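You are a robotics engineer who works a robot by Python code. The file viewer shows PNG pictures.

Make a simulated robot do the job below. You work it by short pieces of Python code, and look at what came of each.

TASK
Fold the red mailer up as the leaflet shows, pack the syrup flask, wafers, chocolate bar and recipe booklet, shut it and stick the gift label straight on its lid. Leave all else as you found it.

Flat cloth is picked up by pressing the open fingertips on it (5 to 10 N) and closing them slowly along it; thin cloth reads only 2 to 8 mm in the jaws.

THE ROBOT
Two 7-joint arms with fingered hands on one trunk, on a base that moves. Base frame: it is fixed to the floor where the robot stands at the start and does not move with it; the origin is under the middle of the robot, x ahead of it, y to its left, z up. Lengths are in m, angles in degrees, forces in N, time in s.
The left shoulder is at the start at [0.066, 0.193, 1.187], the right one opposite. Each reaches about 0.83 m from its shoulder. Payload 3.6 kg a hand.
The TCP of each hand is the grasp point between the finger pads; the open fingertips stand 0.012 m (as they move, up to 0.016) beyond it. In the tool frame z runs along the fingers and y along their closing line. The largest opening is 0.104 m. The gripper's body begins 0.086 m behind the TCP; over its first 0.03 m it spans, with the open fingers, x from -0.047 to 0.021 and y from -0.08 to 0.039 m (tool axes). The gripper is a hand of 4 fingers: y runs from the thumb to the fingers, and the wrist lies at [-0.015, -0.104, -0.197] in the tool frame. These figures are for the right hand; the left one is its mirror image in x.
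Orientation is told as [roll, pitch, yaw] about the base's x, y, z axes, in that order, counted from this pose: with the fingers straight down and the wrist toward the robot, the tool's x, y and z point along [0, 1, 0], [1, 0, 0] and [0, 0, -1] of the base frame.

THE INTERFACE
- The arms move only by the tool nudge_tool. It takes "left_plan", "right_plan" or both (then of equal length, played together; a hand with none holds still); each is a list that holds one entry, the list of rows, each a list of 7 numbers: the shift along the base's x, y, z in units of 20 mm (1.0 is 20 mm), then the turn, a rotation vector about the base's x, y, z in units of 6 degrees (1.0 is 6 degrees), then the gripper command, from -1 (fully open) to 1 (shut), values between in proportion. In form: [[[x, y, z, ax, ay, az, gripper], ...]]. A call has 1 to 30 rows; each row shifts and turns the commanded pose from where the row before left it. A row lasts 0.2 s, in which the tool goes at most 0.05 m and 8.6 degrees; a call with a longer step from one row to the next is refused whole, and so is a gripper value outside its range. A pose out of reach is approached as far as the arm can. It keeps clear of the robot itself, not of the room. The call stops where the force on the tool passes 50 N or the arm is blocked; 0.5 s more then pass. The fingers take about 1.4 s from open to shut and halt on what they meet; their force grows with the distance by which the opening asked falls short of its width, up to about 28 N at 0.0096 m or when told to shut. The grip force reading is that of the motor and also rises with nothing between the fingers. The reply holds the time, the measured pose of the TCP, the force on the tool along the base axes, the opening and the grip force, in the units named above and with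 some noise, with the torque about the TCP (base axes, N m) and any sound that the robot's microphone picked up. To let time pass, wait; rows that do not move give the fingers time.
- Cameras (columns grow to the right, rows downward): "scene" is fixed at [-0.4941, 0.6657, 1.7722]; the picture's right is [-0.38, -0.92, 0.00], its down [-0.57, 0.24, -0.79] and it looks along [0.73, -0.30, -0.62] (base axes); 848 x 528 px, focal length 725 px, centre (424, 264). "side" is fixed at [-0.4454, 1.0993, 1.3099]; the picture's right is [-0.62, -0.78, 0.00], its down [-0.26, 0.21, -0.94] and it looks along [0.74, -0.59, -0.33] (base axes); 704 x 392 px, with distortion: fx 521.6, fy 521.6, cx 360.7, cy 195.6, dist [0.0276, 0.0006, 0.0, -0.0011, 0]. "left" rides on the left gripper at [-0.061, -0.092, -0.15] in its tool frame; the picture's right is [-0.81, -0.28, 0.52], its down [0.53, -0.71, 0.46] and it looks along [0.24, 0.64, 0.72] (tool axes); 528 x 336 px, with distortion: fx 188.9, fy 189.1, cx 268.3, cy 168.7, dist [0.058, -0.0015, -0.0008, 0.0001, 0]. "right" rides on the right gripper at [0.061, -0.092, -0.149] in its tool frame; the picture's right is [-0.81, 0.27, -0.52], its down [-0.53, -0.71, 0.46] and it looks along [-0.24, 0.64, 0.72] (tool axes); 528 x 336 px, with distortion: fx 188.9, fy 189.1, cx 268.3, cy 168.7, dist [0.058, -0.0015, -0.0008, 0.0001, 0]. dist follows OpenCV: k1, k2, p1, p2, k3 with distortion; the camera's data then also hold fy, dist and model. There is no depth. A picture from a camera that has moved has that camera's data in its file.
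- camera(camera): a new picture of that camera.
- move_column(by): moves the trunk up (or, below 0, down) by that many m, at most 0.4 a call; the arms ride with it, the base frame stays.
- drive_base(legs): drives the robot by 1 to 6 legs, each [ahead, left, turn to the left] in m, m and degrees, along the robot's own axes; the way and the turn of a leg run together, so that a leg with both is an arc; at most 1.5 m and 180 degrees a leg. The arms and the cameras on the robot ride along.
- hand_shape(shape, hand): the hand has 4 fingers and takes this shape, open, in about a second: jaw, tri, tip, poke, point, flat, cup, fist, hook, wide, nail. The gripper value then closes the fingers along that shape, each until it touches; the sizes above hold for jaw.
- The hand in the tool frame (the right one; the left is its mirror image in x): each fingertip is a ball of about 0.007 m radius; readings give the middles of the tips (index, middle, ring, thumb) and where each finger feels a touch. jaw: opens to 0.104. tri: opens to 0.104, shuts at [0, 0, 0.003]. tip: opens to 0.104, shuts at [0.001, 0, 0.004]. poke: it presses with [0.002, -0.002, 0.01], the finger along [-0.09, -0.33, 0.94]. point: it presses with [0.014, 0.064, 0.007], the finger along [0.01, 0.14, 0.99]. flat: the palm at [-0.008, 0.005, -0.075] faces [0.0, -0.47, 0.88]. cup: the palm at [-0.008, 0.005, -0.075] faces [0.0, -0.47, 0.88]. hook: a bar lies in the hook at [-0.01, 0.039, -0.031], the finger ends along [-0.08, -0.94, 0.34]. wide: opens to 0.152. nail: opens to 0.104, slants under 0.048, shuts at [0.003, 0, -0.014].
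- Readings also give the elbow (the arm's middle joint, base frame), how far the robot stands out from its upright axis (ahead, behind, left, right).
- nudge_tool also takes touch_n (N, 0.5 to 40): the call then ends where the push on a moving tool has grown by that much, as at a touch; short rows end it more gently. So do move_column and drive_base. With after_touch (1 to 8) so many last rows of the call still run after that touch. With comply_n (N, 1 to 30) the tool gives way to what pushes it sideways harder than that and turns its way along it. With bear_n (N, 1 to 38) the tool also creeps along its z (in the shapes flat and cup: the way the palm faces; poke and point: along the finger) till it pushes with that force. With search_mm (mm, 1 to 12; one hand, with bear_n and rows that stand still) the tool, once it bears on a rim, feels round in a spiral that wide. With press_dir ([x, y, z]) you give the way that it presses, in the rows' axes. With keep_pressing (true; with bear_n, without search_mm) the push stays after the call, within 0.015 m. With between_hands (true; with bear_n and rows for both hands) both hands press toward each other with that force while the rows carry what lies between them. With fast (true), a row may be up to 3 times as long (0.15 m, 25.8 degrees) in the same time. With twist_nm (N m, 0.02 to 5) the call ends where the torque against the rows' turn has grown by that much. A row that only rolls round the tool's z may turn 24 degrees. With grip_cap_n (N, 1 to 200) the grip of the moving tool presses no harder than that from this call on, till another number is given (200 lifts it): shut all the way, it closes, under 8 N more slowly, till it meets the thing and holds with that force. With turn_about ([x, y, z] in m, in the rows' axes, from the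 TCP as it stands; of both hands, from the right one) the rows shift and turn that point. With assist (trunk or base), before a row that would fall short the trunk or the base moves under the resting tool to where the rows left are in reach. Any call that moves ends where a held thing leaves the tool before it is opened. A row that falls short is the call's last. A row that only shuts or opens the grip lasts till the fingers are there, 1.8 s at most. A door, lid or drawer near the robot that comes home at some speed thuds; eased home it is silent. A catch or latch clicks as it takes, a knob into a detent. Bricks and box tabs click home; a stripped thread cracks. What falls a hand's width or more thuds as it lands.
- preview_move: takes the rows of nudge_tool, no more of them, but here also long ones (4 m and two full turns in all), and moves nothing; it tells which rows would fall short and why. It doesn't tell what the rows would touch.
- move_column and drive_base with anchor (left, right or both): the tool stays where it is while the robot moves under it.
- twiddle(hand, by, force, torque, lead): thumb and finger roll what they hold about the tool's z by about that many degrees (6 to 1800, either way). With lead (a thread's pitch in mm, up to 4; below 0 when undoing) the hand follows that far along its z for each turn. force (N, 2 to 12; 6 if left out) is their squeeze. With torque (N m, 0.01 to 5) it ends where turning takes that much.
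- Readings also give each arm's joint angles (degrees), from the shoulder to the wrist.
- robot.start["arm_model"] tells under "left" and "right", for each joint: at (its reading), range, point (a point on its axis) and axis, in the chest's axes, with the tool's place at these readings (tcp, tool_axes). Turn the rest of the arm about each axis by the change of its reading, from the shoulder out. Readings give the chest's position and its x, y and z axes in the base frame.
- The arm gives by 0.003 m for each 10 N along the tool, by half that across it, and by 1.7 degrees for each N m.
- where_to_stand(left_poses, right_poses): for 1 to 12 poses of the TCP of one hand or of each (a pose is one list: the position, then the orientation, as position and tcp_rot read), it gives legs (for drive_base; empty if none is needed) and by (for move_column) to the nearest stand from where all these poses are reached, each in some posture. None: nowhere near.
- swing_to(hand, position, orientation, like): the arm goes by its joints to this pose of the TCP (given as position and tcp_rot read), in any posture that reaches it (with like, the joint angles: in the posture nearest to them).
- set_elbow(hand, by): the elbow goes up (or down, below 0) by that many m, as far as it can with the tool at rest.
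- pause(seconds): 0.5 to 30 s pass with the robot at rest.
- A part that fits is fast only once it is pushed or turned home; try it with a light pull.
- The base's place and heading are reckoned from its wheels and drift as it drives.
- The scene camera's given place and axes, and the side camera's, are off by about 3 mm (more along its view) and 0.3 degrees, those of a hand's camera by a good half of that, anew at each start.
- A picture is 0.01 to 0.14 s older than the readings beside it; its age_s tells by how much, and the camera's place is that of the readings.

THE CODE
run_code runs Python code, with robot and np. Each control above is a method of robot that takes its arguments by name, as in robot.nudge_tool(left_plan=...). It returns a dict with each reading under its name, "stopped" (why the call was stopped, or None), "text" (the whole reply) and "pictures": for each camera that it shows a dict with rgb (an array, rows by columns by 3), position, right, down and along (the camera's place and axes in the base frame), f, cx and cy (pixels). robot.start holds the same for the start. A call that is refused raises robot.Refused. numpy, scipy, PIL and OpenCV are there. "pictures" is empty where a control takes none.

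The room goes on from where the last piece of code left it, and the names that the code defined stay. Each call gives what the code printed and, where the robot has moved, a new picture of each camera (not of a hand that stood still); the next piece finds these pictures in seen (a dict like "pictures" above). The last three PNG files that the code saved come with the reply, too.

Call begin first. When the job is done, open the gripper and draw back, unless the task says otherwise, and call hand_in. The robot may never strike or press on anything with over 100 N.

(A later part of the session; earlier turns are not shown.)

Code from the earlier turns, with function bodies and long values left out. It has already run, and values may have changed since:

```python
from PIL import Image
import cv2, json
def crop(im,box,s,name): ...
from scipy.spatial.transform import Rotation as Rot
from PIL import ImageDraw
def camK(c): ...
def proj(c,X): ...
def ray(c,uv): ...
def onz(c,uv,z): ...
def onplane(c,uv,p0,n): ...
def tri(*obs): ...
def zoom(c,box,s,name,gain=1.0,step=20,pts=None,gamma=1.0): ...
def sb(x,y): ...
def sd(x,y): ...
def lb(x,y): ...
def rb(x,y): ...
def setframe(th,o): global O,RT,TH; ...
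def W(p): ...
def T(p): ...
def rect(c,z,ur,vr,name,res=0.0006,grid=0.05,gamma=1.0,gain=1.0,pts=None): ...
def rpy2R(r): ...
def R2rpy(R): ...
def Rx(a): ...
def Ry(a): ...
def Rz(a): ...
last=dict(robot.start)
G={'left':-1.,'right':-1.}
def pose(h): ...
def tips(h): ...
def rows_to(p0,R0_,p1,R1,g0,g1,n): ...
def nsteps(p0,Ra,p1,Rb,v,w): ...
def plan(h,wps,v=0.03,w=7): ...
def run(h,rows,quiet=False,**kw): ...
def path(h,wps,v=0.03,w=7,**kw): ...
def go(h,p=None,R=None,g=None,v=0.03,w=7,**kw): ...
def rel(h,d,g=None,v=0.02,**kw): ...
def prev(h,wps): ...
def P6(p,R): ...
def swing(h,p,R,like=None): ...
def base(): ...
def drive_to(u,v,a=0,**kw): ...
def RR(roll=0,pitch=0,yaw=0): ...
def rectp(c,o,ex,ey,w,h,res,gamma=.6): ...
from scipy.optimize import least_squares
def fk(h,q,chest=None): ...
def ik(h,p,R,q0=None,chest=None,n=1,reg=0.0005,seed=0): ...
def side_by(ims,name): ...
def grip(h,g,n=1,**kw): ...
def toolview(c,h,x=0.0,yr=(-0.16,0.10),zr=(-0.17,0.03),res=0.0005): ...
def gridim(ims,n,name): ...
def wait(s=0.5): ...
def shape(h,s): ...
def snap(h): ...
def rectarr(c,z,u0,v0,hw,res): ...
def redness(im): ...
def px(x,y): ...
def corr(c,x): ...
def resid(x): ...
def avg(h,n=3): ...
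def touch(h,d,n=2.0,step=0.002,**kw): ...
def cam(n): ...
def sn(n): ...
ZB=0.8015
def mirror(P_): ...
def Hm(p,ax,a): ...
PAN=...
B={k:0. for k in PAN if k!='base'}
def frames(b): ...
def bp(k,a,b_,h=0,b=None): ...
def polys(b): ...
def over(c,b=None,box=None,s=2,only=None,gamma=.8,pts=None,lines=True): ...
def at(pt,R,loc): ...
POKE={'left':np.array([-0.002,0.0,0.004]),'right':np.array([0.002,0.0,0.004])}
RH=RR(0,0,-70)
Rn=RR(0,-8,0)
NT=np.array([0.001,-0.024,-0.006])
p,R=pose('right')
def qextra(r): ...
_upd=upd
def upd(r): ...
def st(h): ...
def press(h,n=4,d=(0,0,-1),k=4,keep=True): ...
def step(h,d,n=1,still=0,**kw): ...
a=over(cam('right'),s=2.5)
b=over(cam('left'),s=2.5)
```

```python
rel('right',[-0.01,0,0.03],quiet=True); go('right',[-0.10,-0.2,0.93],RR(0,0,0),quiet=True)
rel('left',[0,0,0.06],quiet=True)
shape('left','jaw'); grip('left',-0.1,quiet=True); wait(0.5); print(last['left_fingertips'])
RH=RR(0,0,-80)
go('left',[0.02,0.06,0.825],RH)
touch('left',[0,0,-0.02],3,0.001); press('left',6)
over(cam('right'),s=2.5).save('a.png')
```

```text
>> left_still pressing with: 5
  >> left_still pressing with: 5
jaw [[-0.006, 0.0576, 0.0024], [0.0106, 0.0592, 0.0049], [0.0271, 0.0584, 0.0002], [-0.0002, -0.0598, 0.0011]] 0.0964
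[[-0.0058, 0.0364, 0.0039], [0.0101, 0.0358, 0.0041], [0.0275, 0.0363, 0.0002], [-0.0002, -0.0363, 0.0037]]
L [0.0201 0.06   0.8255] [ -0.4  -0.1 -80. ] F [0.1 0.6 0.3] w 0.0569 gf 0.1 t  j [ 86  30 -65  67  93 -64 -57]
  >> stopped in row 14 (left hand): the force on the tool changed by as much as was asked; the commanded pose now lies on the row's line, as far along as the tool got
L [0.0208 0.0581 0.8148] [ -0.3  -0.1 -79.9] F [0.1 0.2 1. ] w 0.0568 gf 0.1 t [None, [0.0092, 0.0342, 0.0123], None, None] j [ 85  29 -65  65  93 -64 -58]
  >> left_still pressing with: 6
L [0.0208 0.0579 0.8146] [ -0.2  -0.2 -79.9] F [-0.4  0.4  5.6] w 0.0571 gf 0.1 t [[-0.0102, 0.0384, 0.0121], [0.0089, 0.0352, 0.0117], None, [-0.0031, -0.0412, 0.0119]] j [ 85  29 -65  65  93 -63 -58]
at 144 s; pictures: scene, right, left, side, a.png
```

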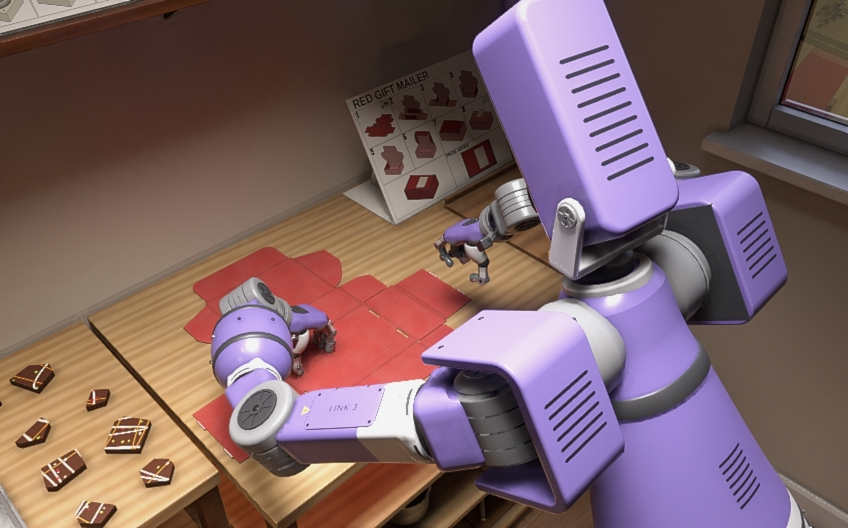

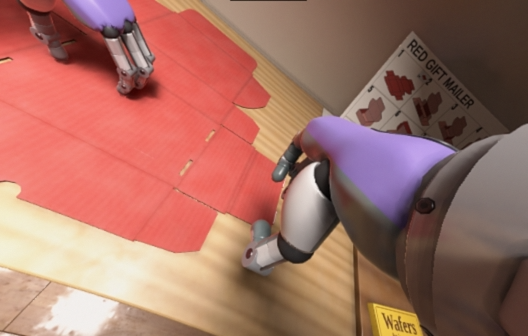

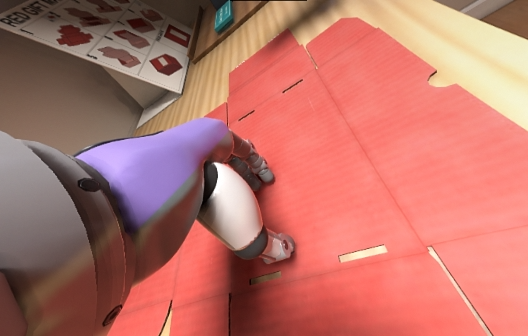

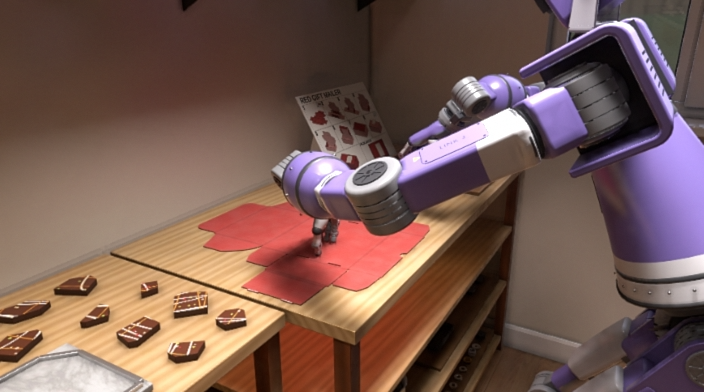

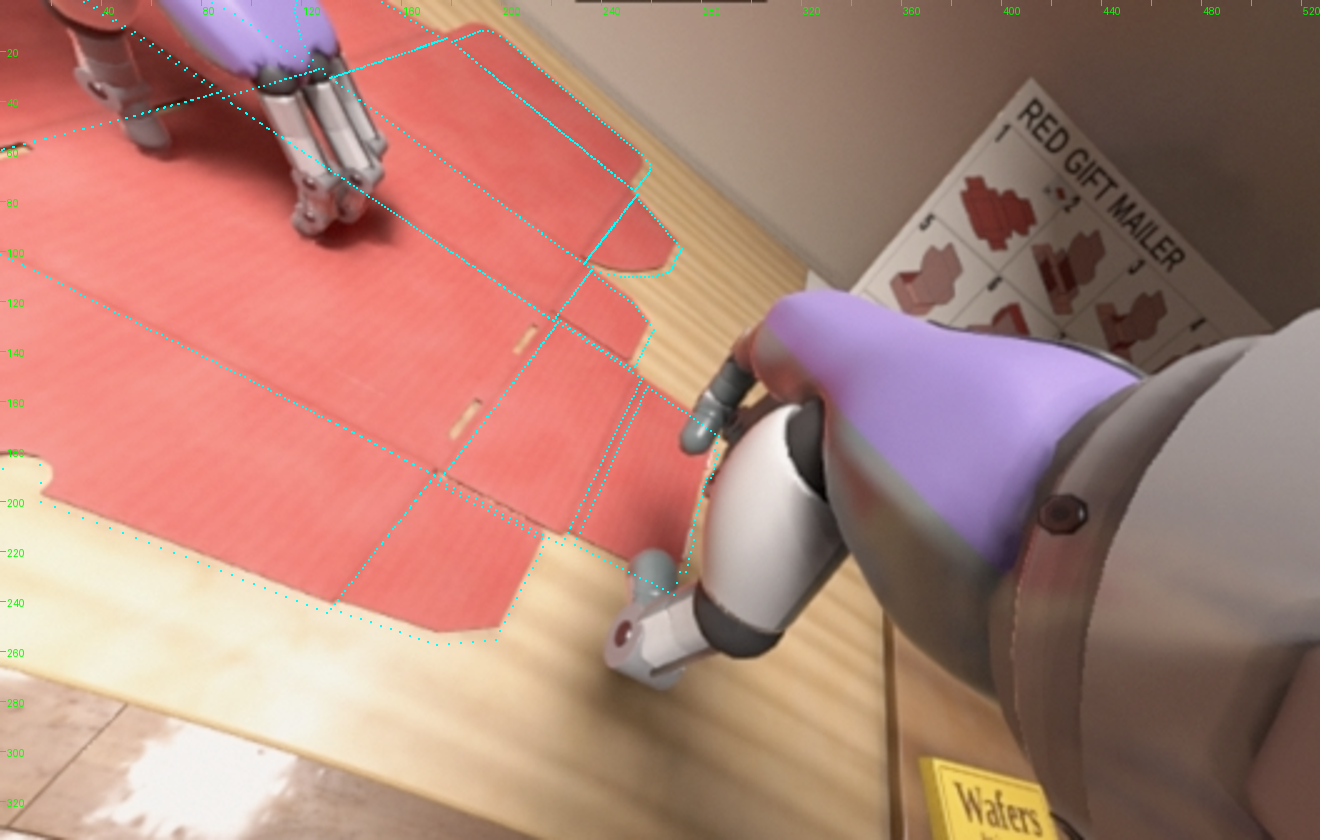

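```python
from scipy.ndimage import map_coordinates
def redmap(im):
    f=cv2.GaussianBlur(im.astype(np.float32),(0,0),0.6)+2; g=f[...,1]/f[...,0]; b=f[...,2]/f[...,0]
    red=np.clip((0.70-g)/0.12,0,1)*np.clip((0.16-np.abs(g-b))/0.06,0,1)
    bg=np.clip((g-0.60)/0.08,0,1)*np.clip((g-b-0.03)/0.04,0,1)*np.clip((f[...,0]-40)/20,0,1)
    return red,bg,g
def edgefit(cams,free,b=None,only=None,rng=(10,5,3),verbose=True):
    b=dict(B if b is None else b); maps=[redmap(c['rgb']) for c in cams]
    sc=np.array([0.001 if k in('u','v','dz') else 1. for k in free])
    S_=[]
    for k,v in PAN.items():
        if only and k not in only: continue
        Pn=np.array(v[3]); cen=Pn.mean(0)
        for a,b2 in zip(Pn,np.roll(Pn,-1,0)):
            L=np.linalg.norm(b2-a); n=int(L/0.008)
            if n<1: continue
            t=(b2-a)/L; nn=np.array([t[1],-t[0]]); nn*=np.sign(nn@((a+b2)/2-cen))
            for s in (np.arange(n)+.5)/n: S_.append((k,a+(b2-a)*s,t,nn))
    keys=[s[0] for s in S_]; loc=np.array([[*s[1],0,1] for s in S_]); lt=loc+np.array([[*s[2],0,0] for s in S_])*.001; ln=loc+np.array([[*s[3],0,0] for s in S_])*.001
    def Xs(b,l):
        Fm=frames(b); M=np.array([Fm[k] for k in keys]); return W(np.einsum('nij,nj->ni',M,l)[:,:3])
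    for r_ in rng:
        Ms=[]
        for c,(red,bg,g) in zip(cams,maps):
            K,d,R,p=camK(c); X=Xs(b,loc); Y=(X-p)@R.T; q=proj(c,X); t=proj(c,Xs(b,lt))-q; nn=proj(c,Xs(b,ln))-q
            t/=np.linalg.norm(t,axis=1)[:,None]+1e-9; n=np.c_[t[:,1],-t[:,0]]; n*=np.sign((n*nn).sum(1))[:,None]
            ok=~np.isnan(q[:,0])&~np.isnan(n[:,0])&(np.hypot(Y[:,0],Y[:,1])<2*Y[:,2]); h,w=red.shape
            ok&=(q[:,0]>3)&(q[:,0]<w-4)&(q[:,1]>3)&(q[:,1]<h-4); idx=np.where(ok)[0]
            if not len(idx): Ms.append((idx,None,None)); continue
            s=np.arange(-r_,r_+.01,.25)
            def smp(m,o): Q=q[idx,None]+n[idx,None]*(s+o)[None,:,None]; return map_coordinates(m,[Q[...,1],Q[...,0]],order=1,mode='nearest')
            score=smp(red,-2.5)*smp(red,-4)*smp(bg,2.5)*np.clip(smp(g,.8)-smp(g,-.8),0,1)
            j=score.argmax(1); good=score.max(1)>0.035
            Ms.append((idx[good],(q[idx]+n[idx]*s[j][:,None])[good],n[idx][good]))
        x0=np.array([b.get(k,0.) for k in free])
        def f(x):
            bb=dict(b); bb.update(zip(free,x0+x*sc)); X=Xs(bb,loc)
            return np.concatenate([((proj(c,X[i])-q)*n).sum(1) for c,(i,q,n) in zip(cams,Ms) if len(i)]+[x*0.03])
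        r=least_squares(f,np.zeros(len(free)),loss='cauchy',f_scale=max(0.7,r_/5)); b.update(zip(free,map(float,x0+r.x*sc)))
    if verbose: print('fit',{k:round(b[k],4 if k in('u','v','dz') else 1) for k in free},'n',[len(m[0]) for m in Ms],'med %.2f'%np.median(np.abs(r.fun[:-len(free)])))
    return b
def ptfit(obs,free,b=None):
    b=dict(B if b is None else b); sc=np.array([0.001 if k in('u','v','dz') else 1. for k in free]); x0=np.array([b.get(k,0.) for k in free])
    def f(x):
        bb=dict(b); bb.update(zip(free,x0+x*sc)); return np.concatenate([np.nan_to_num(proj(c,W(bp(k,*ab,b=bb)))[0]-np.array(q),nan=300) for c,k,ab,q in obs]+[x*0.003])
    r=least_squares(f,np.zeros(len(free))); b.update(zip(free,map(float,x0+r.x*sc)))
    print('fit',{k:round(b[k],4 if k in('u','v','dz') else 1) for k in free},'res',r.fun[:-len(free)].round(1)); return b
def allc(): return [cam(n) for n in('left','right','scene','side')]
cs=allc(); B=edgefit(cs,['u','v','yaw'])
for c in cs: edgefit([c],['u','v','yaw'])
def qextra(r):
    for l in r['text'].split('\n'):
        k=l.split(':')[0]
        if k in ('time','trunk travel left (down, up)','robot x, y, heading','stands out','chest position','chest axes'): continue
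        if any(k==h+'_'+s for h in('left','right') for s in('position','tcp_rot','wrist_force','torque','grip_width','gripper_force','shape','fingertips','joint angles','elbow','mean force','touch','still pressing with')): continue
        if 'joints allow a turn' in l: continue
        if l.strip(): print('  >>',l[:200])
extra=qextra
press('left',10)
e=bp('front',-.154,-.03); print(e)
Rn=RR(0,-6,0)
go('right',at([e[0]-0.005,e[1],0.84],Rn,NT),Rn,quiet=True)
go('right',at([e[0]-0.005,e[1],0.808],Rn,NT),Rn,quiet=True)
touch('right',[0,0,-0.02],2.5,0.001)
step('right',[0,0,-0.0006],1,3)
for i in range(6):
    step('right',[0.002,0,0.0001],1,3)
    if (np.array(last['right_mean force'])@RT)[0]<-5: break
B=edgefit(allc(),['u','v','yaw','front'])
```

```text
fit {'u': 0.0034, 'v': 0.0024, 'yaw': 0.9} n [101, 147, 167, 208] med 0.46
fit {'u': 0.0037, 'v': -0.0011, 'yaw': 1.0} n [109] med 0.71
fit {'u': 0.002, 'v': 0.0041, 'yaw': 0.9} n [143] med 0.24
fit {'u': 0.0036, 'v': 0.0014, 'yaw': 0.9} n [168] med 0.25
fit {'u': 0.0033, 'v': 0.0012, 'yaw': 1.0} n [208] med 0.26
L [0.0197 0.0595 0.8156] [ -0.1  -0.2 -79.9] F [-0.6  0.5 10. ] w 0.0594 gf 6.3 t [None, [0.0088, 0.0353, 0.0121], None, [-0.0039, -0.0411, 0.012]] j [ 85  29 -65  65  93 -63 -58]
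[-0.1501 -0.0301  0.8015]
  >> stopped in row 10 (right hand): the force on the tool changed by as much as was asked; the commanded pose now lies on the row's line, as far along as the tool got
R [-0.1307 -0.0327  0.7947] [ 0.  -6.   0.2] F [0.1 0.4 0.1] w 0.0441 gf 0.0 t  j [ 72  26 -86 118   4 -93  86]
R [-0.1303 -0.0321  0.7961] [-0.  -5.9  0.2] F [-0.4 -0.6  1.3] w 0.0439 gf 0.0 t [None, None, None, [-0.0033, -0.0328, -0.008]] j [ 72  26 -86 118   4 -92  86]
R [-0.129  -0.0331  0.7965] [-0.  -5.9  0.2] F [-1.   0.1  1.9] w 0.0439 gf 0.0 t [None, None, None, [-0.0035, -0.0334, -0.0071]] j [ 72  26 -86 118   4 -92  86]
R [-0.1264 -0.0334  0.7962] [-0.1 -6.   0.1] F [-0.9  0.5  1.8] w 0.0438 gf 0.0 t [None, None, None, [-0.0024, -0.0331, -0.0067]] j [ 72  26 -85 118   4 -92  86]
R [-0.1247 -0.0329  0.7966] [ 0.  -6.   0.2] F [-1.6 -0.3  2.1] w 0.0438 gf 0.1 t [None, None, None, [-0.0027, -0.0308, -0.0082]] j [ 72  26 -85 117   4 -92  86]
R [-0.1252 -0.0318  0.7969] [ 0.  -5.9  0.3] F [-3.8 -0.7  2.6] w 0.0434 gf 0.0 t [None, None, None, [-0.0007, -0.0289, -0.0081]] j [ 72  26 -85 117   5 -92  86]
R [-0.1229 -0.0332  0.7959] [ 0.  -5.9  0.3] F [-5.5 -0.9  2.4] w 0.0438 gf 0.1 t [None, None, None, [-0.0018, -0.0272, -0.0069]] j [ 72  26 -85 117   5 -91  85]
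fit {'u': 0.0049, 'v': 0.0014, 'yaw': 1.4, 'front': -2.3} n [74, 113, 158, 196] med 0.50
at 156 s; pictures: scene, right, left, side
```

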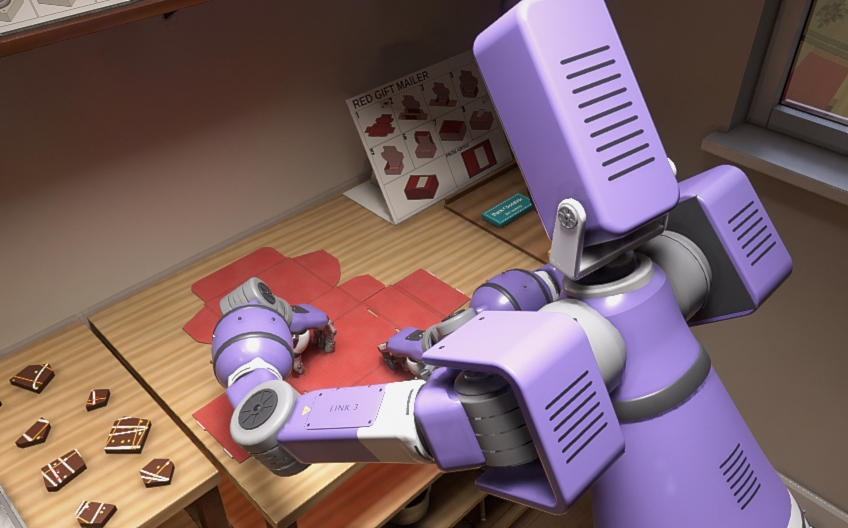

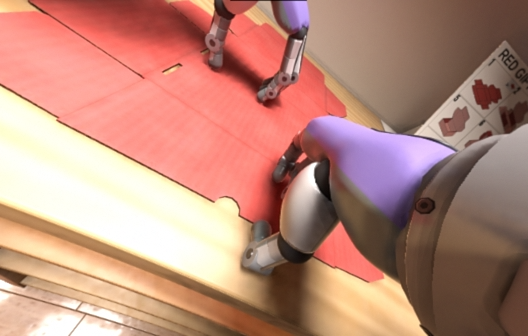

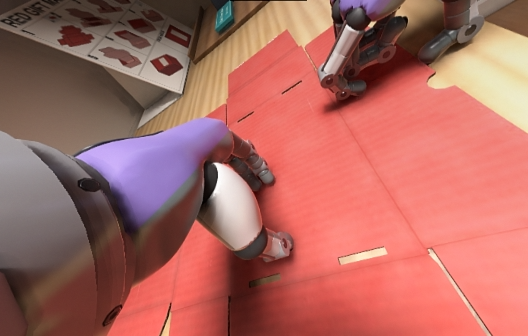

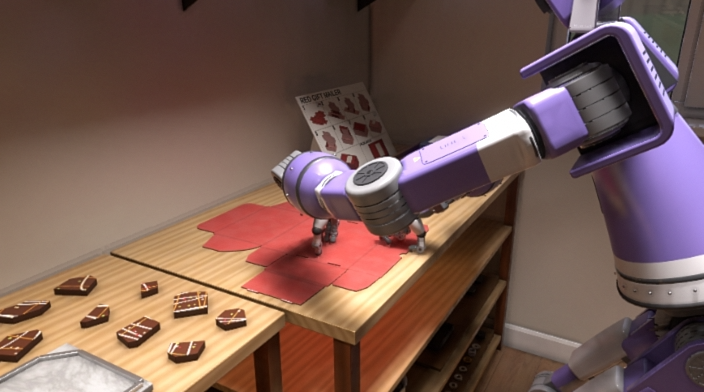

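```python
for i in range(5):
    step('right',[0.0002*i,0,0.002],1,3)
cs=allc(); B=edgefit(cs,['u','v','yaw','front'])
over(cs[0],box=(300,0,528,200),s=5).save('a.png')
```

```text
R [-0.1212 -0.0314  0.7976] [ 0.  -5.9  0.3] F [-4.  -0.8 -0.1] w 0.0438 gf 0.0 t [None, None, None, [-0.0023, -0.0241, -0.0078]] j [ 72  26 -85 117   5 -92  85]
R [-0.1217 -0.0325  0.7979] [ 0.  -5.9  0.3] F [-3.9 -0.6 -0.8] w 0.0438 gf 0.0 t [None, None, None, [-0.0019, -0.0253, -0.0068]] j [ 72  26 -85 117   5 -92  85]
R [-0.1206 -0.0331  0.8004] [ 0.  -5.9  0.3] F [-3.8 -0.9 -1.1] w 0.0442 gf 0.0 t [None, None, None, [-0.0018, -0.0248, -0.0056]] j [ 72  26 -84 117   5 -92  85]
R [-0.1204 -0.0331  0.8031] [-0.1 -5.9  0.3] F [-3.8 -1.2 -1.1] w 0.0442 gf 0.0 t [None, None, None, [-0.0021, -0.0252, -0.0057]] j [ 72  26 -84 118   5 -92  85]
R [-0.1204 -0.0342  0.8043] [-0.1 -5.9  0.3] F [-3.7 -0.7 -1.3] w 0.0441 gf 0.1 t [None, None, None, [-0.0011, -0.0249, -0.0053]] j [ 72  26 -84 118   6 -92  85]
fit {'u': 0.0063, 'v': 0.0012, 'yaw': 1.8, 'front': 2.0} n [68, 101, 154, 199] med 0.45
at 161 s; pictures: scene, right, side, a.png
```

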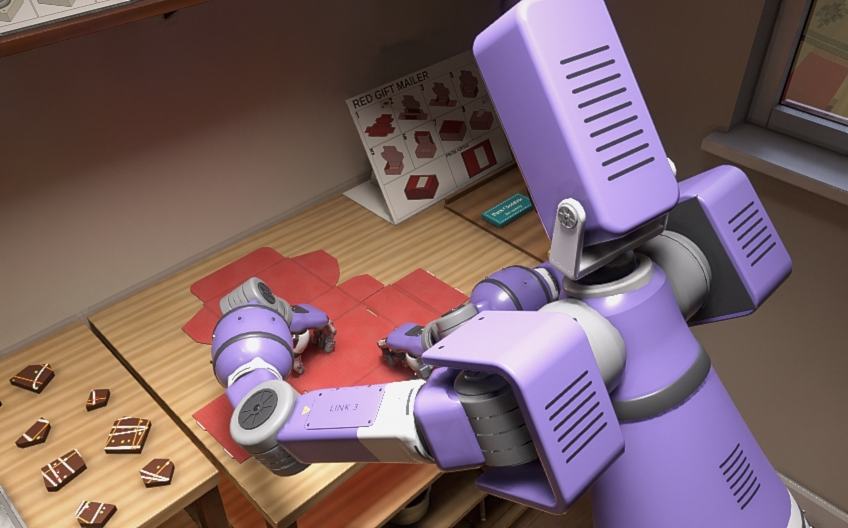

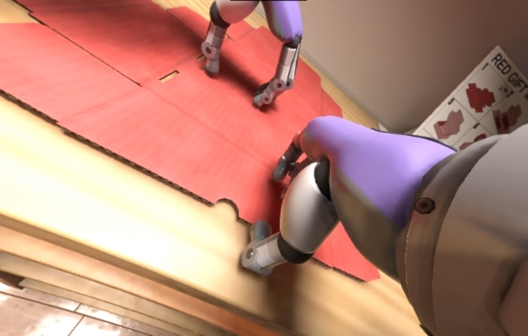

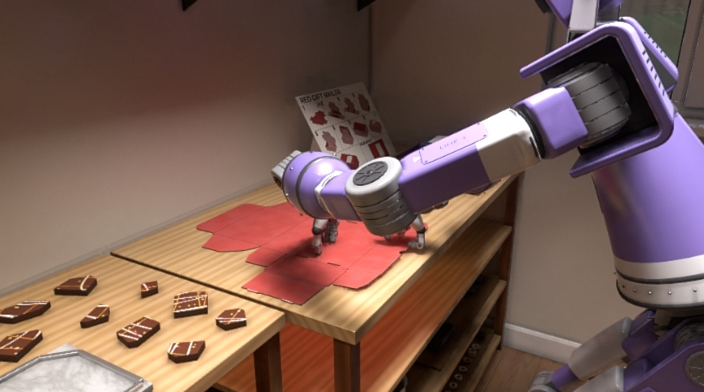

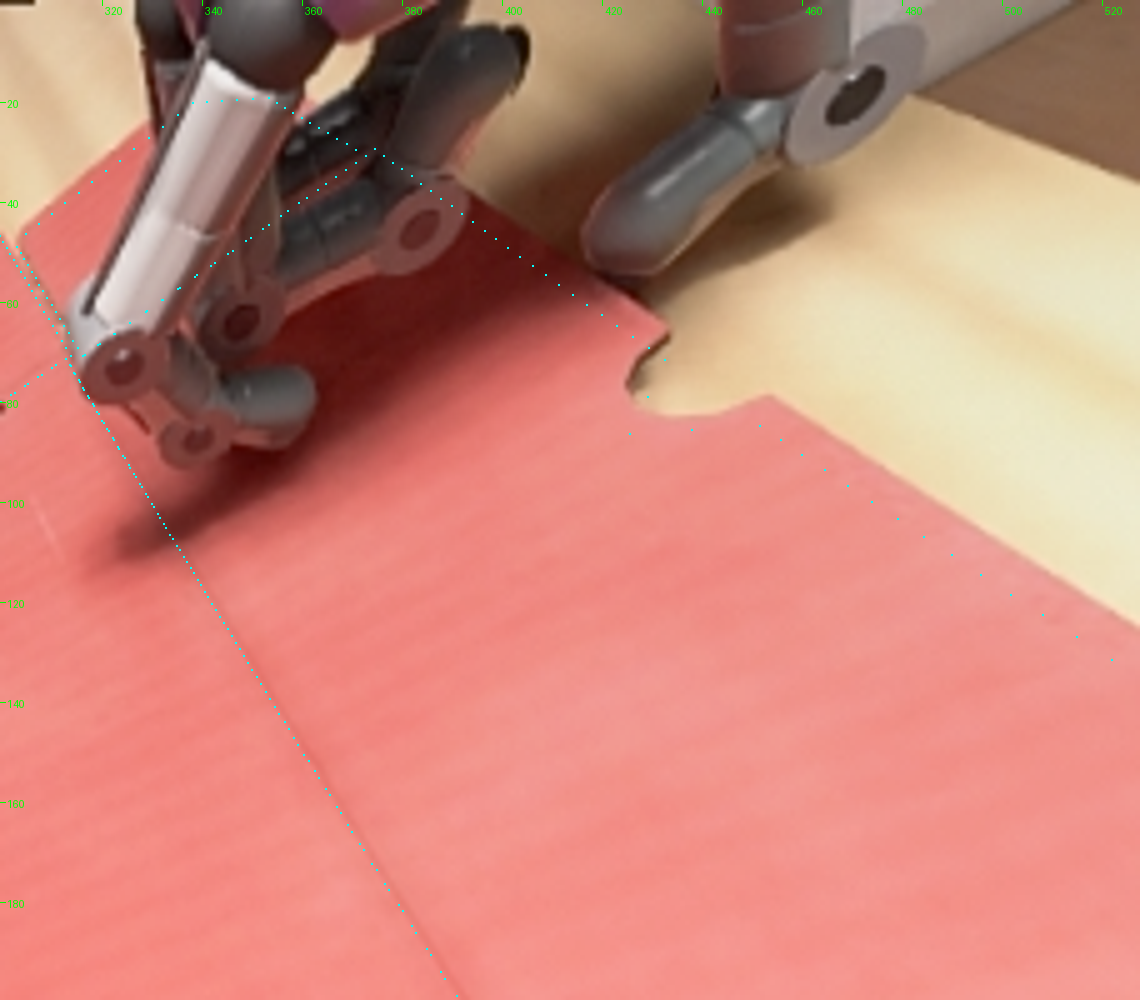

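```python
def hinge(k,b=None):
    b=B if b is None else b; par,p,ax,_=PAN[k]; M=frames(b)[par]; return (M@np.array([*p,0,1]))[:3], M[:3,:3]@np.array(ax,float)
def force(h): return np.array(last.get(h+'_mean force',last[h+'_wrist_force']))@RT
def lift_edge(h,loc,k,total,da=5,fr=3.5,rotfrac=0.0,hp=None):
    hp_,ax=hinge(k) if hp is None else hp; done=0
    p,R=pose(h); r=p+R@loc-hp_; r-=ax*(r@ax); L=np.linalg.norm(r)
    while done<total-1e-6:
        er=r/np.linalg.norm(r); et=np.cross(ax,er); f=force(h)
        dr=float(np.clip((f@er-fr)*0.0005,-0.001,0.001)); r2=Rot.from_rotvec(ax*np.radians(da)).apply(r); r2*=1+dr/np.linalg.norm(r2)
        dR=Rot.from_rotvec(ax*np.radians(da*rotfrac)); d=(r2-r)-(dR.apply(R@loc)-R@loc); R=dR.as_matrix()@R
        n=max(2,int(np.ceil(np.linalg.norm(d)/0.004)))
        rows=[[*map(float,RT@d/n/0.02),*map(float,RT@ax*da*rotfrac/n/6),G[h]]]*n+[[0,0,0,0,0,0,G[h]]]*3
        res=run(h,rows,quiet=True); r=r2; done+=da; f=force(h); er=r/np.linalg.norm(r); et=np.cross(ax,er)
        print('%3d r %.4f Fr %.1f Ft %.2f Fax %.1f'%(done,np.linalg.norm(r),f@er,f@et,f@ax),last.get(h+'_touch'))
        if res['stopped'] or f@er<0.8: break
B['front']=5
lift_edge('right',np.array([-0.002,-0.025,-0.006]),'front',40,rotfrac=0.3)
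B['front']=45
cs=allc(); B=edgefit(cs,['u','v','yaw','front'])
over(cs[0],s=2.5).save('a.png');st('right');st('left')
```

```text
5 r 0.0773 Fr 0.4 Ft 0.01 Fax -0.2 None
fit {'u': 0.0061, 'v': 0.0017, 'yaw': 1.8, 'front': 38.7} n [60, 80, 151, 156] med 0.42
R [-0.1188 -0.0321  0.8119] [ 0.1 -4.4  0.4] F [-0.4 -0.2  0.1] w 0.0432 gf 0.0 t  j [ 73  26 -82 118   8 -93  83]
L [0.0212 0.0592 0.8157] [ -0.1  -0.4 -79.9] F [ 1.4 -0.8 10.1] w 0.0539 gf 0.6 t [[-0.0086, 0.0355, 0.0118], [0.0089, 0.0339, 0.0119], None, [-0.003, -0.038, 0.0112]] j [ 85  29 -64  65  93 -63 -58]
at 162 s; pictures: scene, right, side, a.png
```

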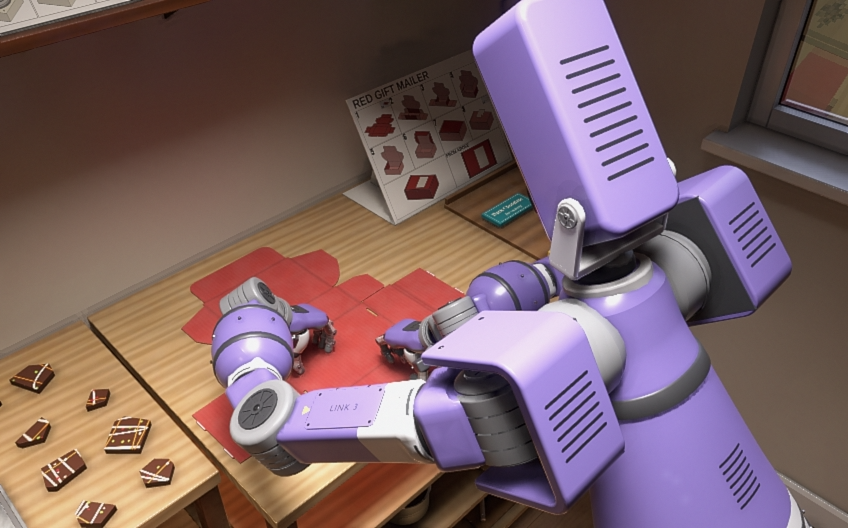

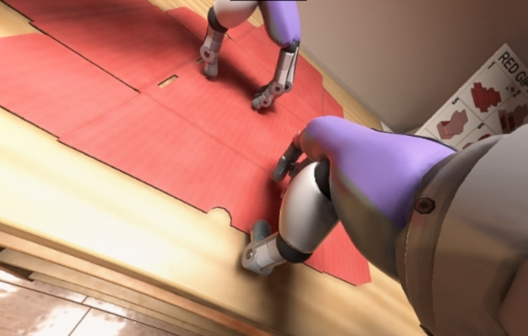

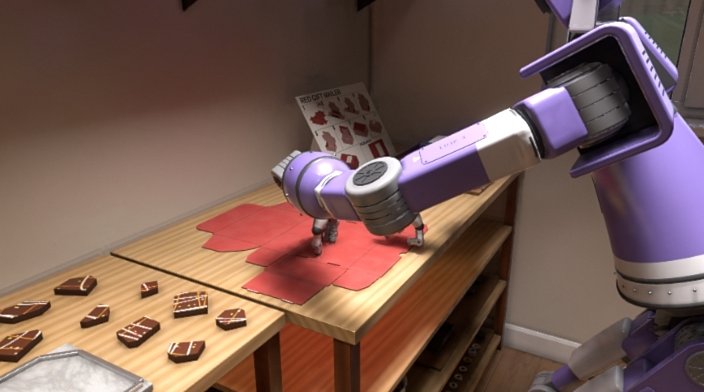

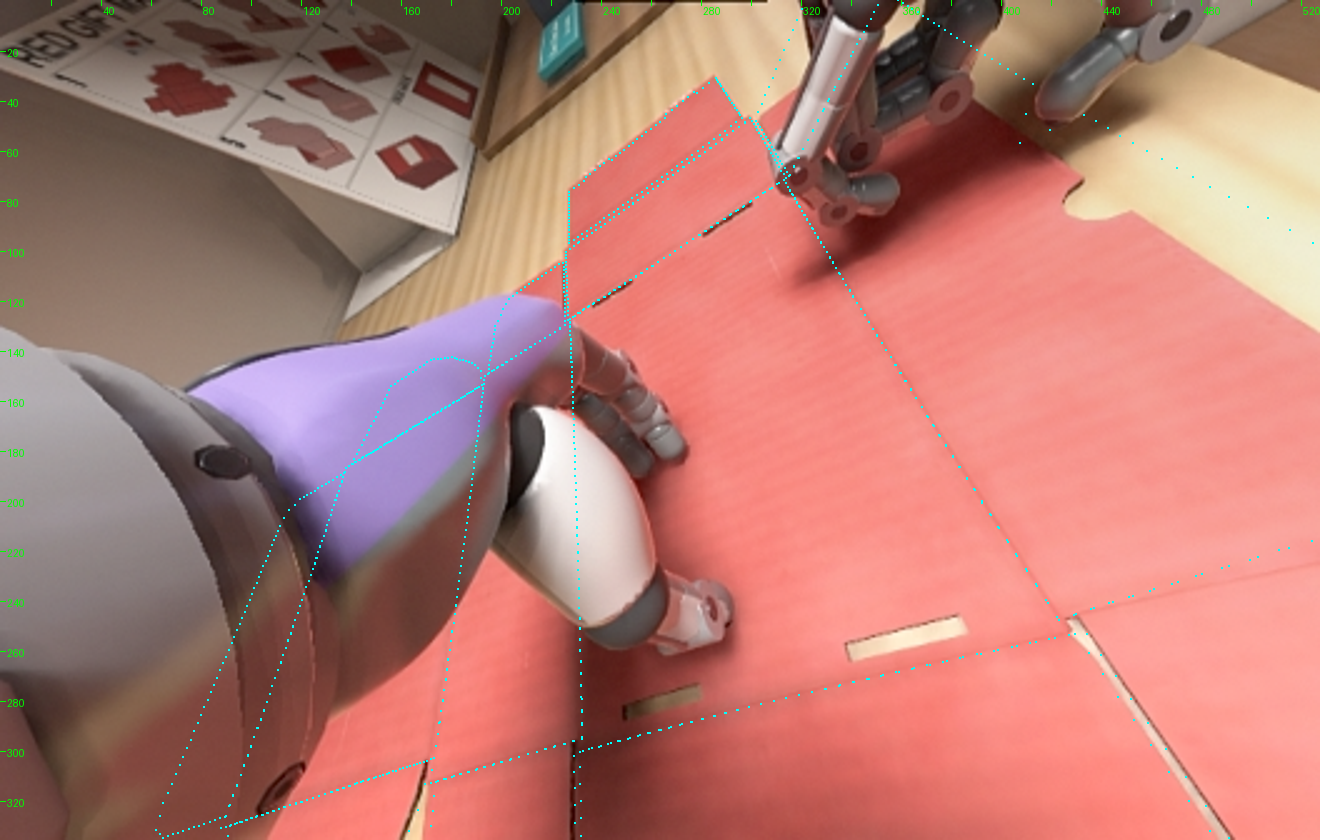

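```python
B['front']=0
rel('right',[-0.01,0,0.03],quiet=True); go('right',[-0.10,-0.2,0.93],RR(0,0,0),quiet=True)
def drag(h,d,yaw=0,n=None,f=5):
    d=np.array([d[0],d[1],0.]); n=n or max(4,int(np.ceil(max(np.linalg.norm(d)/0.005,abs(yaw)/1.5))))
    rows=[[*map(float,RT@d/n/0.02),0,0,yaw/n/6,G[h]]]*n+[[0,0,0,0,0,0,G[h]]]*2
    p0=pose(h)[0]; r=run(h,rows,bear_n=f,press_dir=[0,0,-1],keep_pressing=True)
    c=Rz(yaw)@(np.array([B['u'],B['v'],0])-p0*[1,1,0])+p0+d; B['u'],B['v']=float(c[0]),float(c[1]); B['yaw']+=yaw; return r
drag('left',[-0.085,-0.02],-1.8)
cs=allc(); B=edgefit(cs,['u','v','yaw'])
over(cs[1],s=2.5).save('a.png')
```

```text
L [-0.0642  0.0397  0.8144] [ -0.   -0.4 -81.5] F [2.1 0.5 5.2] w 0.0556 gf 0.2 t [[-0.0086, 0.0374, 0.0124], [0.0076, 0.0354, 0.0121], None, [-0.0017, -0.0396, 0.0114]] j [ 78  39 -66  92  85 -59 -42]
fit {'u': -0.0708, 'v': -0.01, 'yaw': 1.6} n [54, 23, 29, 67] med 1.15
at 169 s; pictures: scene, right, left, side, a.png
```

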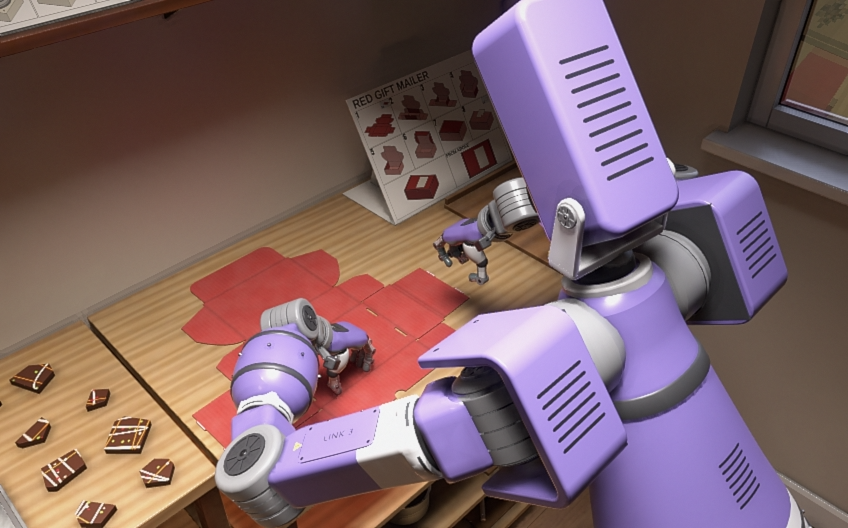

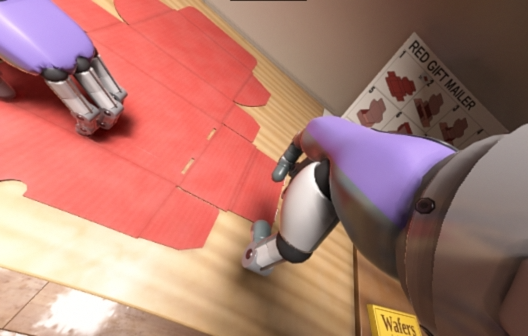

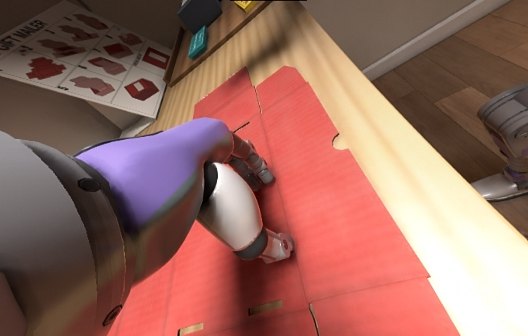

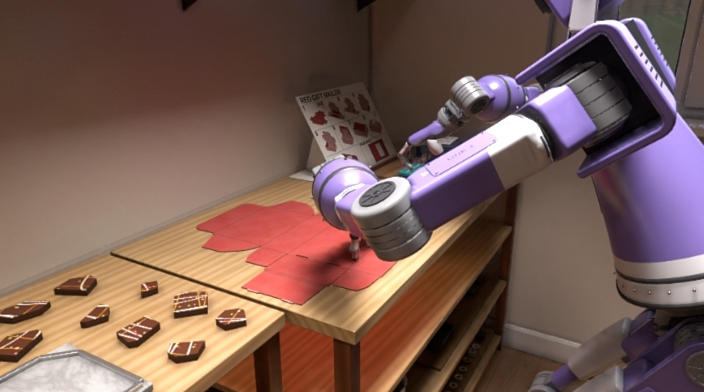

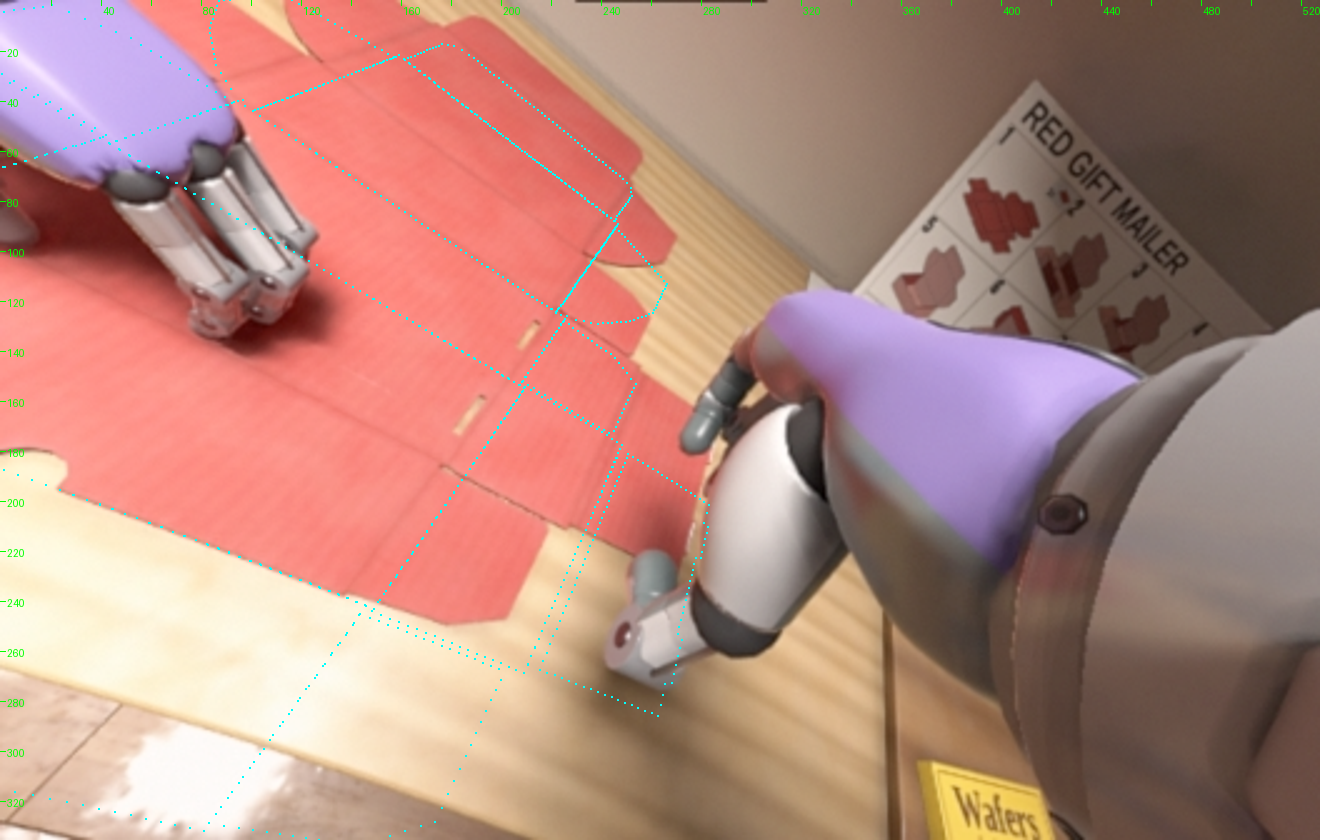

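```python
B.update(u=0.006,v=0.0015,yaw=1.8)
rel('left',[0,0,0.02],quiet=True); grip('left',-1,quiet=True)
RH=RR(0,0,-80)
go('left',[0.025,0.04,0.825],RH); print(last['left_fingertips'])
touch('left',[0,0,-0.02],3,0.001); press('left',5)
B0=edgefit(allc(),['u','v','yaw']); B=dict(B0)
drag('left',[-0.015,0],0); print(force('left'))
B=edgefit(allc(),['u','v','yaw'],b=B0)
```

```text
L [0.0262 0.0401 0.8264] [  0.1  -0.5 -80.5] F [0.2 0.5 0.3] w 0.0987 gf 0.1 t  j [ 85  26 -62  64  90 -65 -56]
[[-0.0059, 0.0576, 0.0028], [0.0109, 0.0596, 0.0039], [0.0286, 0.0597, -0.0005], [-0.0011, -0.061, 0.0006]]
  >> stopped in row 15 (left hand): the force on the tool changed by as much as was asked; the commanded pose now lies on the row's line, as far along as the tool got
L [0.0264 0.0402 0.8141] [  0.2  -0.6 -80.4] F [0.2 0.2 1. ] w 0.0987 gf 0.0 t [None, [0.0083, 0.0624, 0.012], None, None] j [ 84  26 -62  63  90 -64 -58]
L [0.0267 0.0402 0.8136] [  0.4  -0.7 -80.4] F [-0.4  0.7  3.5] w 0.0989 gf 0.0 t [None, [0.0075, 0.0618, 0.0112], None, None] j [ 84  26 -62  63  90 -64 -58]
fit {'u': 0.0061, 'v': 0.0022, 'yaw': 1.8} n [84, 144, 182, 208] med 0.32
L [0.0124 0.0387 0.8133] [  0.6  -1.  -80.1] F [ 2.2 -0.7  5. ] w 0.0989 gf 0.1 t [None, [0.0085, 0.0627, 0.0114], None, None] j [ 82  28 -62  69  89 -63 -55]
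[ 2.1887 -0.6946  4.96  ]
fit {'u': 0.0061, 'v': 0.0021, 'yaw': 1.8} n [83, 145, 184, 200] med 0.27
at 182 s; pictures: scene, left, side
```

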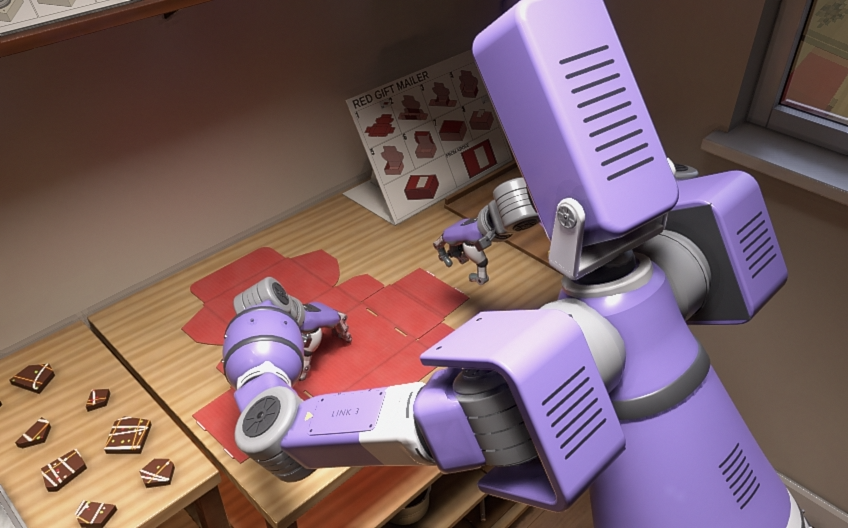

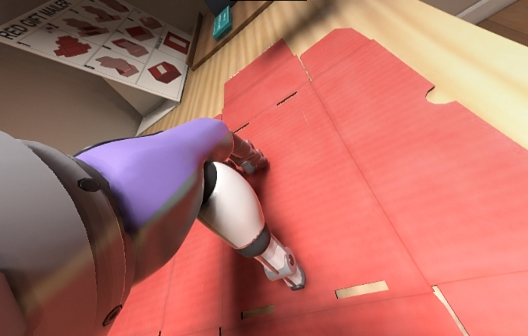

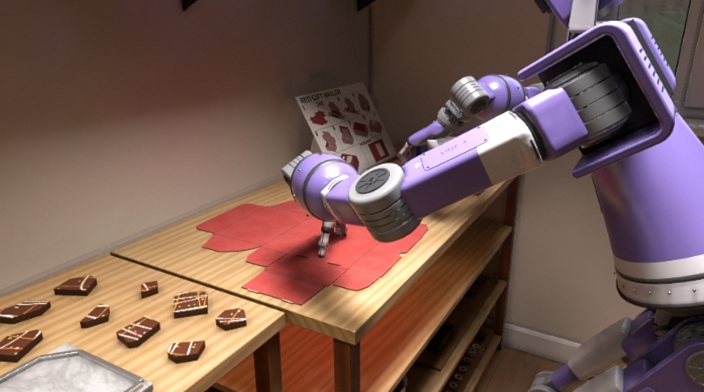

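```python
rel('left',[0,0,0.05],quiet=True)
Rp=RR(0,5,0); NI=np.array([0.0,0.024,-0.006])
go('left',[0.05,0.22,0.89],Rp,quiet=True); shape('left','nail'); grip('left',0.15,quiet=True)
for h,s in(('left',1),('right',-1)):
    e=bp('inL' if s>0 else 'inR',0.072,0.235*s)+[0.010,0,0]
    go(h,at([e[0],e[1],0.85],Rp,NI),Rp,quiet=True); go(h,at([e[0],e[1],0.810],Rp,NI),Rp,quiet=True)
    touch(h,[0,0,-0.02],2.5,0.001); step(h,[0,0,-0.0007],1,3); p,R=pose(h); print(e,p+R@NI,last[h+'_fingertips'])
```

```text
nail [[-0.0002, 0.0587, 0.0015], [0.0084, -0.0032, -0.047], [0.0253, -0.0068, -0.0545], [-0.0008, -0.0605, 0.0005]] 0.0926
  >> stopped in row 14 (left hand): the force on the tool changed by as much as was asked; the commanded pose now lies on the row's line, as far along as the tool got
L [0.0555 0.2383 0.7957] [ 0.2  5.  -0.1] F [-2.  -0.9  0.1] w 0.0443 gf 0.1 t [[-0.0051, 0.0261, -0.0063], None, None, None] j [ 77  45 -61  78  46 -56  33]
L [0.0557 0.2381 0.7958] [ 0.3  4.7 -0.1] F [-0.4  0.4  2.6] w 0.0442 gf 0.1 t [[-0.0049, 0.0257, -0.0058], None, None, None] j [ 77  45 -61  78  46 -56  33]
[0.0809 0.2392 0.8015] [0.0801 0.2381 0.7998] [[-0.0012, 0.029, -0.014], [0.0095, -0.0042, -0.0466], [0.0243, -0.0067, -0.0554], [-0.0013, -0.0304, -0.0146]]
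  >> stopped in row 13 (right hand): the force on the tool changed by as much as was asked; the commanded pose now lies on the row's line, as far along as the tool got
R [ 0.0705 -0.2315  0.7961] [ 0.   4.3 -0.3] F [-0.7  0.1  0.1] w 0.0437 gf 0.0 t [[0.0049, 0.0261, -0.006], None, None, None] j [ 82  37 -68  77  42 -59  44]
R [ 0.0706 -0.2316  0.7959] [ 0.   4.3 -0.3] F [0.5 0.2 2.1] w 0.0437 gf 0.0 t [[0.0057, 0.0254, -0.0055], None, None, None] j [ 82  37 -68  77  42 -59  44]
[ 0.0953 -0.2306  0.8015] [ 0.095  -0.2317  0.8001] [[0.0009, 0.0297, -0.0141], [-0.0081, -0.0048, -0.047], [-0.0242, -0.0076, -0.0548], [0.0011, -0.0301, -0.0152]]
at 202 s; pictures: scene, right, left, side
```

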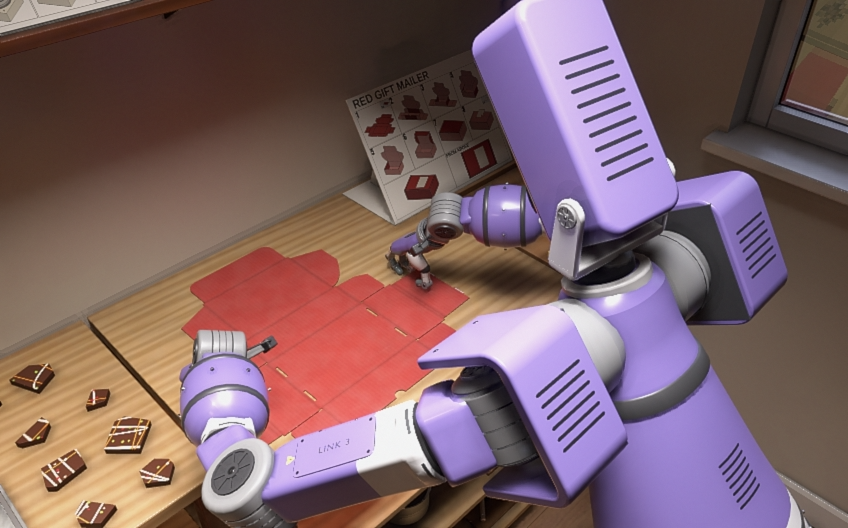

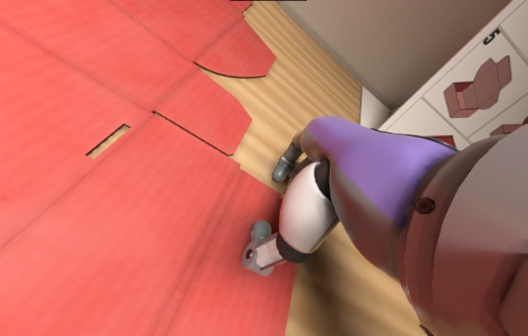

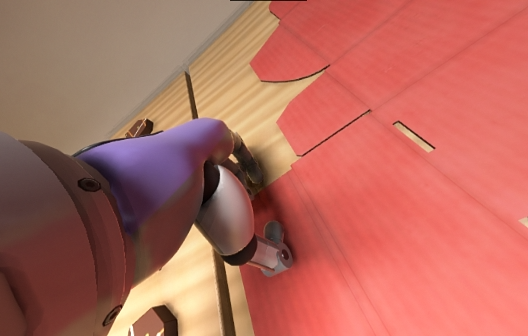

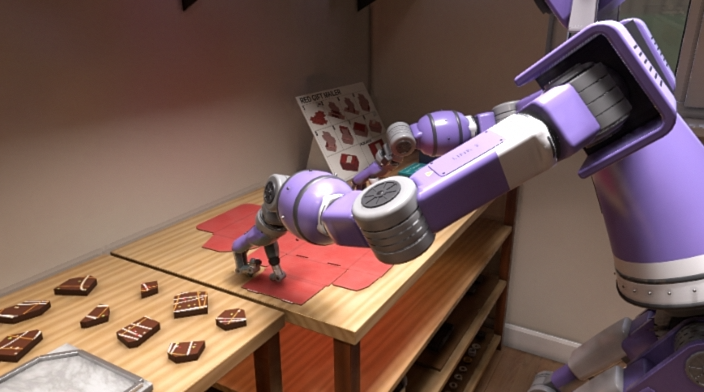

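```python
def run2(lr,rr,**kw):
    assert len(lr)==len(rr)
    for i in range(0,len(lr),30):
        r=upd(robot.nudge_tool(left_plan=[lr[i:i+30]],right_plan=[rr[i:i+30]],**kw)); G['left']=lr[i:i+30][-1][6]; G['right']=rr[i:i+30][-1][6]; extra(r)
        if r['stopped']: break
    st('left');st('right'); return r
def lin(h,d,n,still=0): return [[*map(float,RT@np.array(d,float)/n/0.02),0,0,0,G[h]]]*n+[[0,0,0,0,0,0,G[h]]]*still
run2(lin('left',[-0.095,0,0],20,2),lin('right',[-0.110,0,0],20,2),bear_n=2.5,press_dir=[0,0,-1])
B.update(u=-0.088,yaw=0)
cs=allc(); B=edgefit(cs,['u','v','yaw'])
over(cs[2],box=(170,230,500,500),s=3).save('a.png')
```

```text
L [-0.0408  0.2378  0.7957] [0.3 4.9 0. ] F [0.9 0.1 2.1] w 0.0443 gf 0.0 t [[-0.0043, 0.0256, -0.0083], None, None, None] j [ 66  58 -59 104  40 -59  47]
R [-0.0385 -0.2308  0.7966] [ 0.   4.3 -0.3] F [1.3 0.2 2.7] w 0.0437 gf 0.1 t [[0.005, 0.0261, -0.007], None, None, None] j [ 72  51 -66 107  33 -66  59]
fit {'u': -0.0865, 'v': 0.0032, 'yaw': 0.3} n [54, 58, 127, 127] med 0.29
at 207 s; pictures: scene, right, left, side, a.png
```

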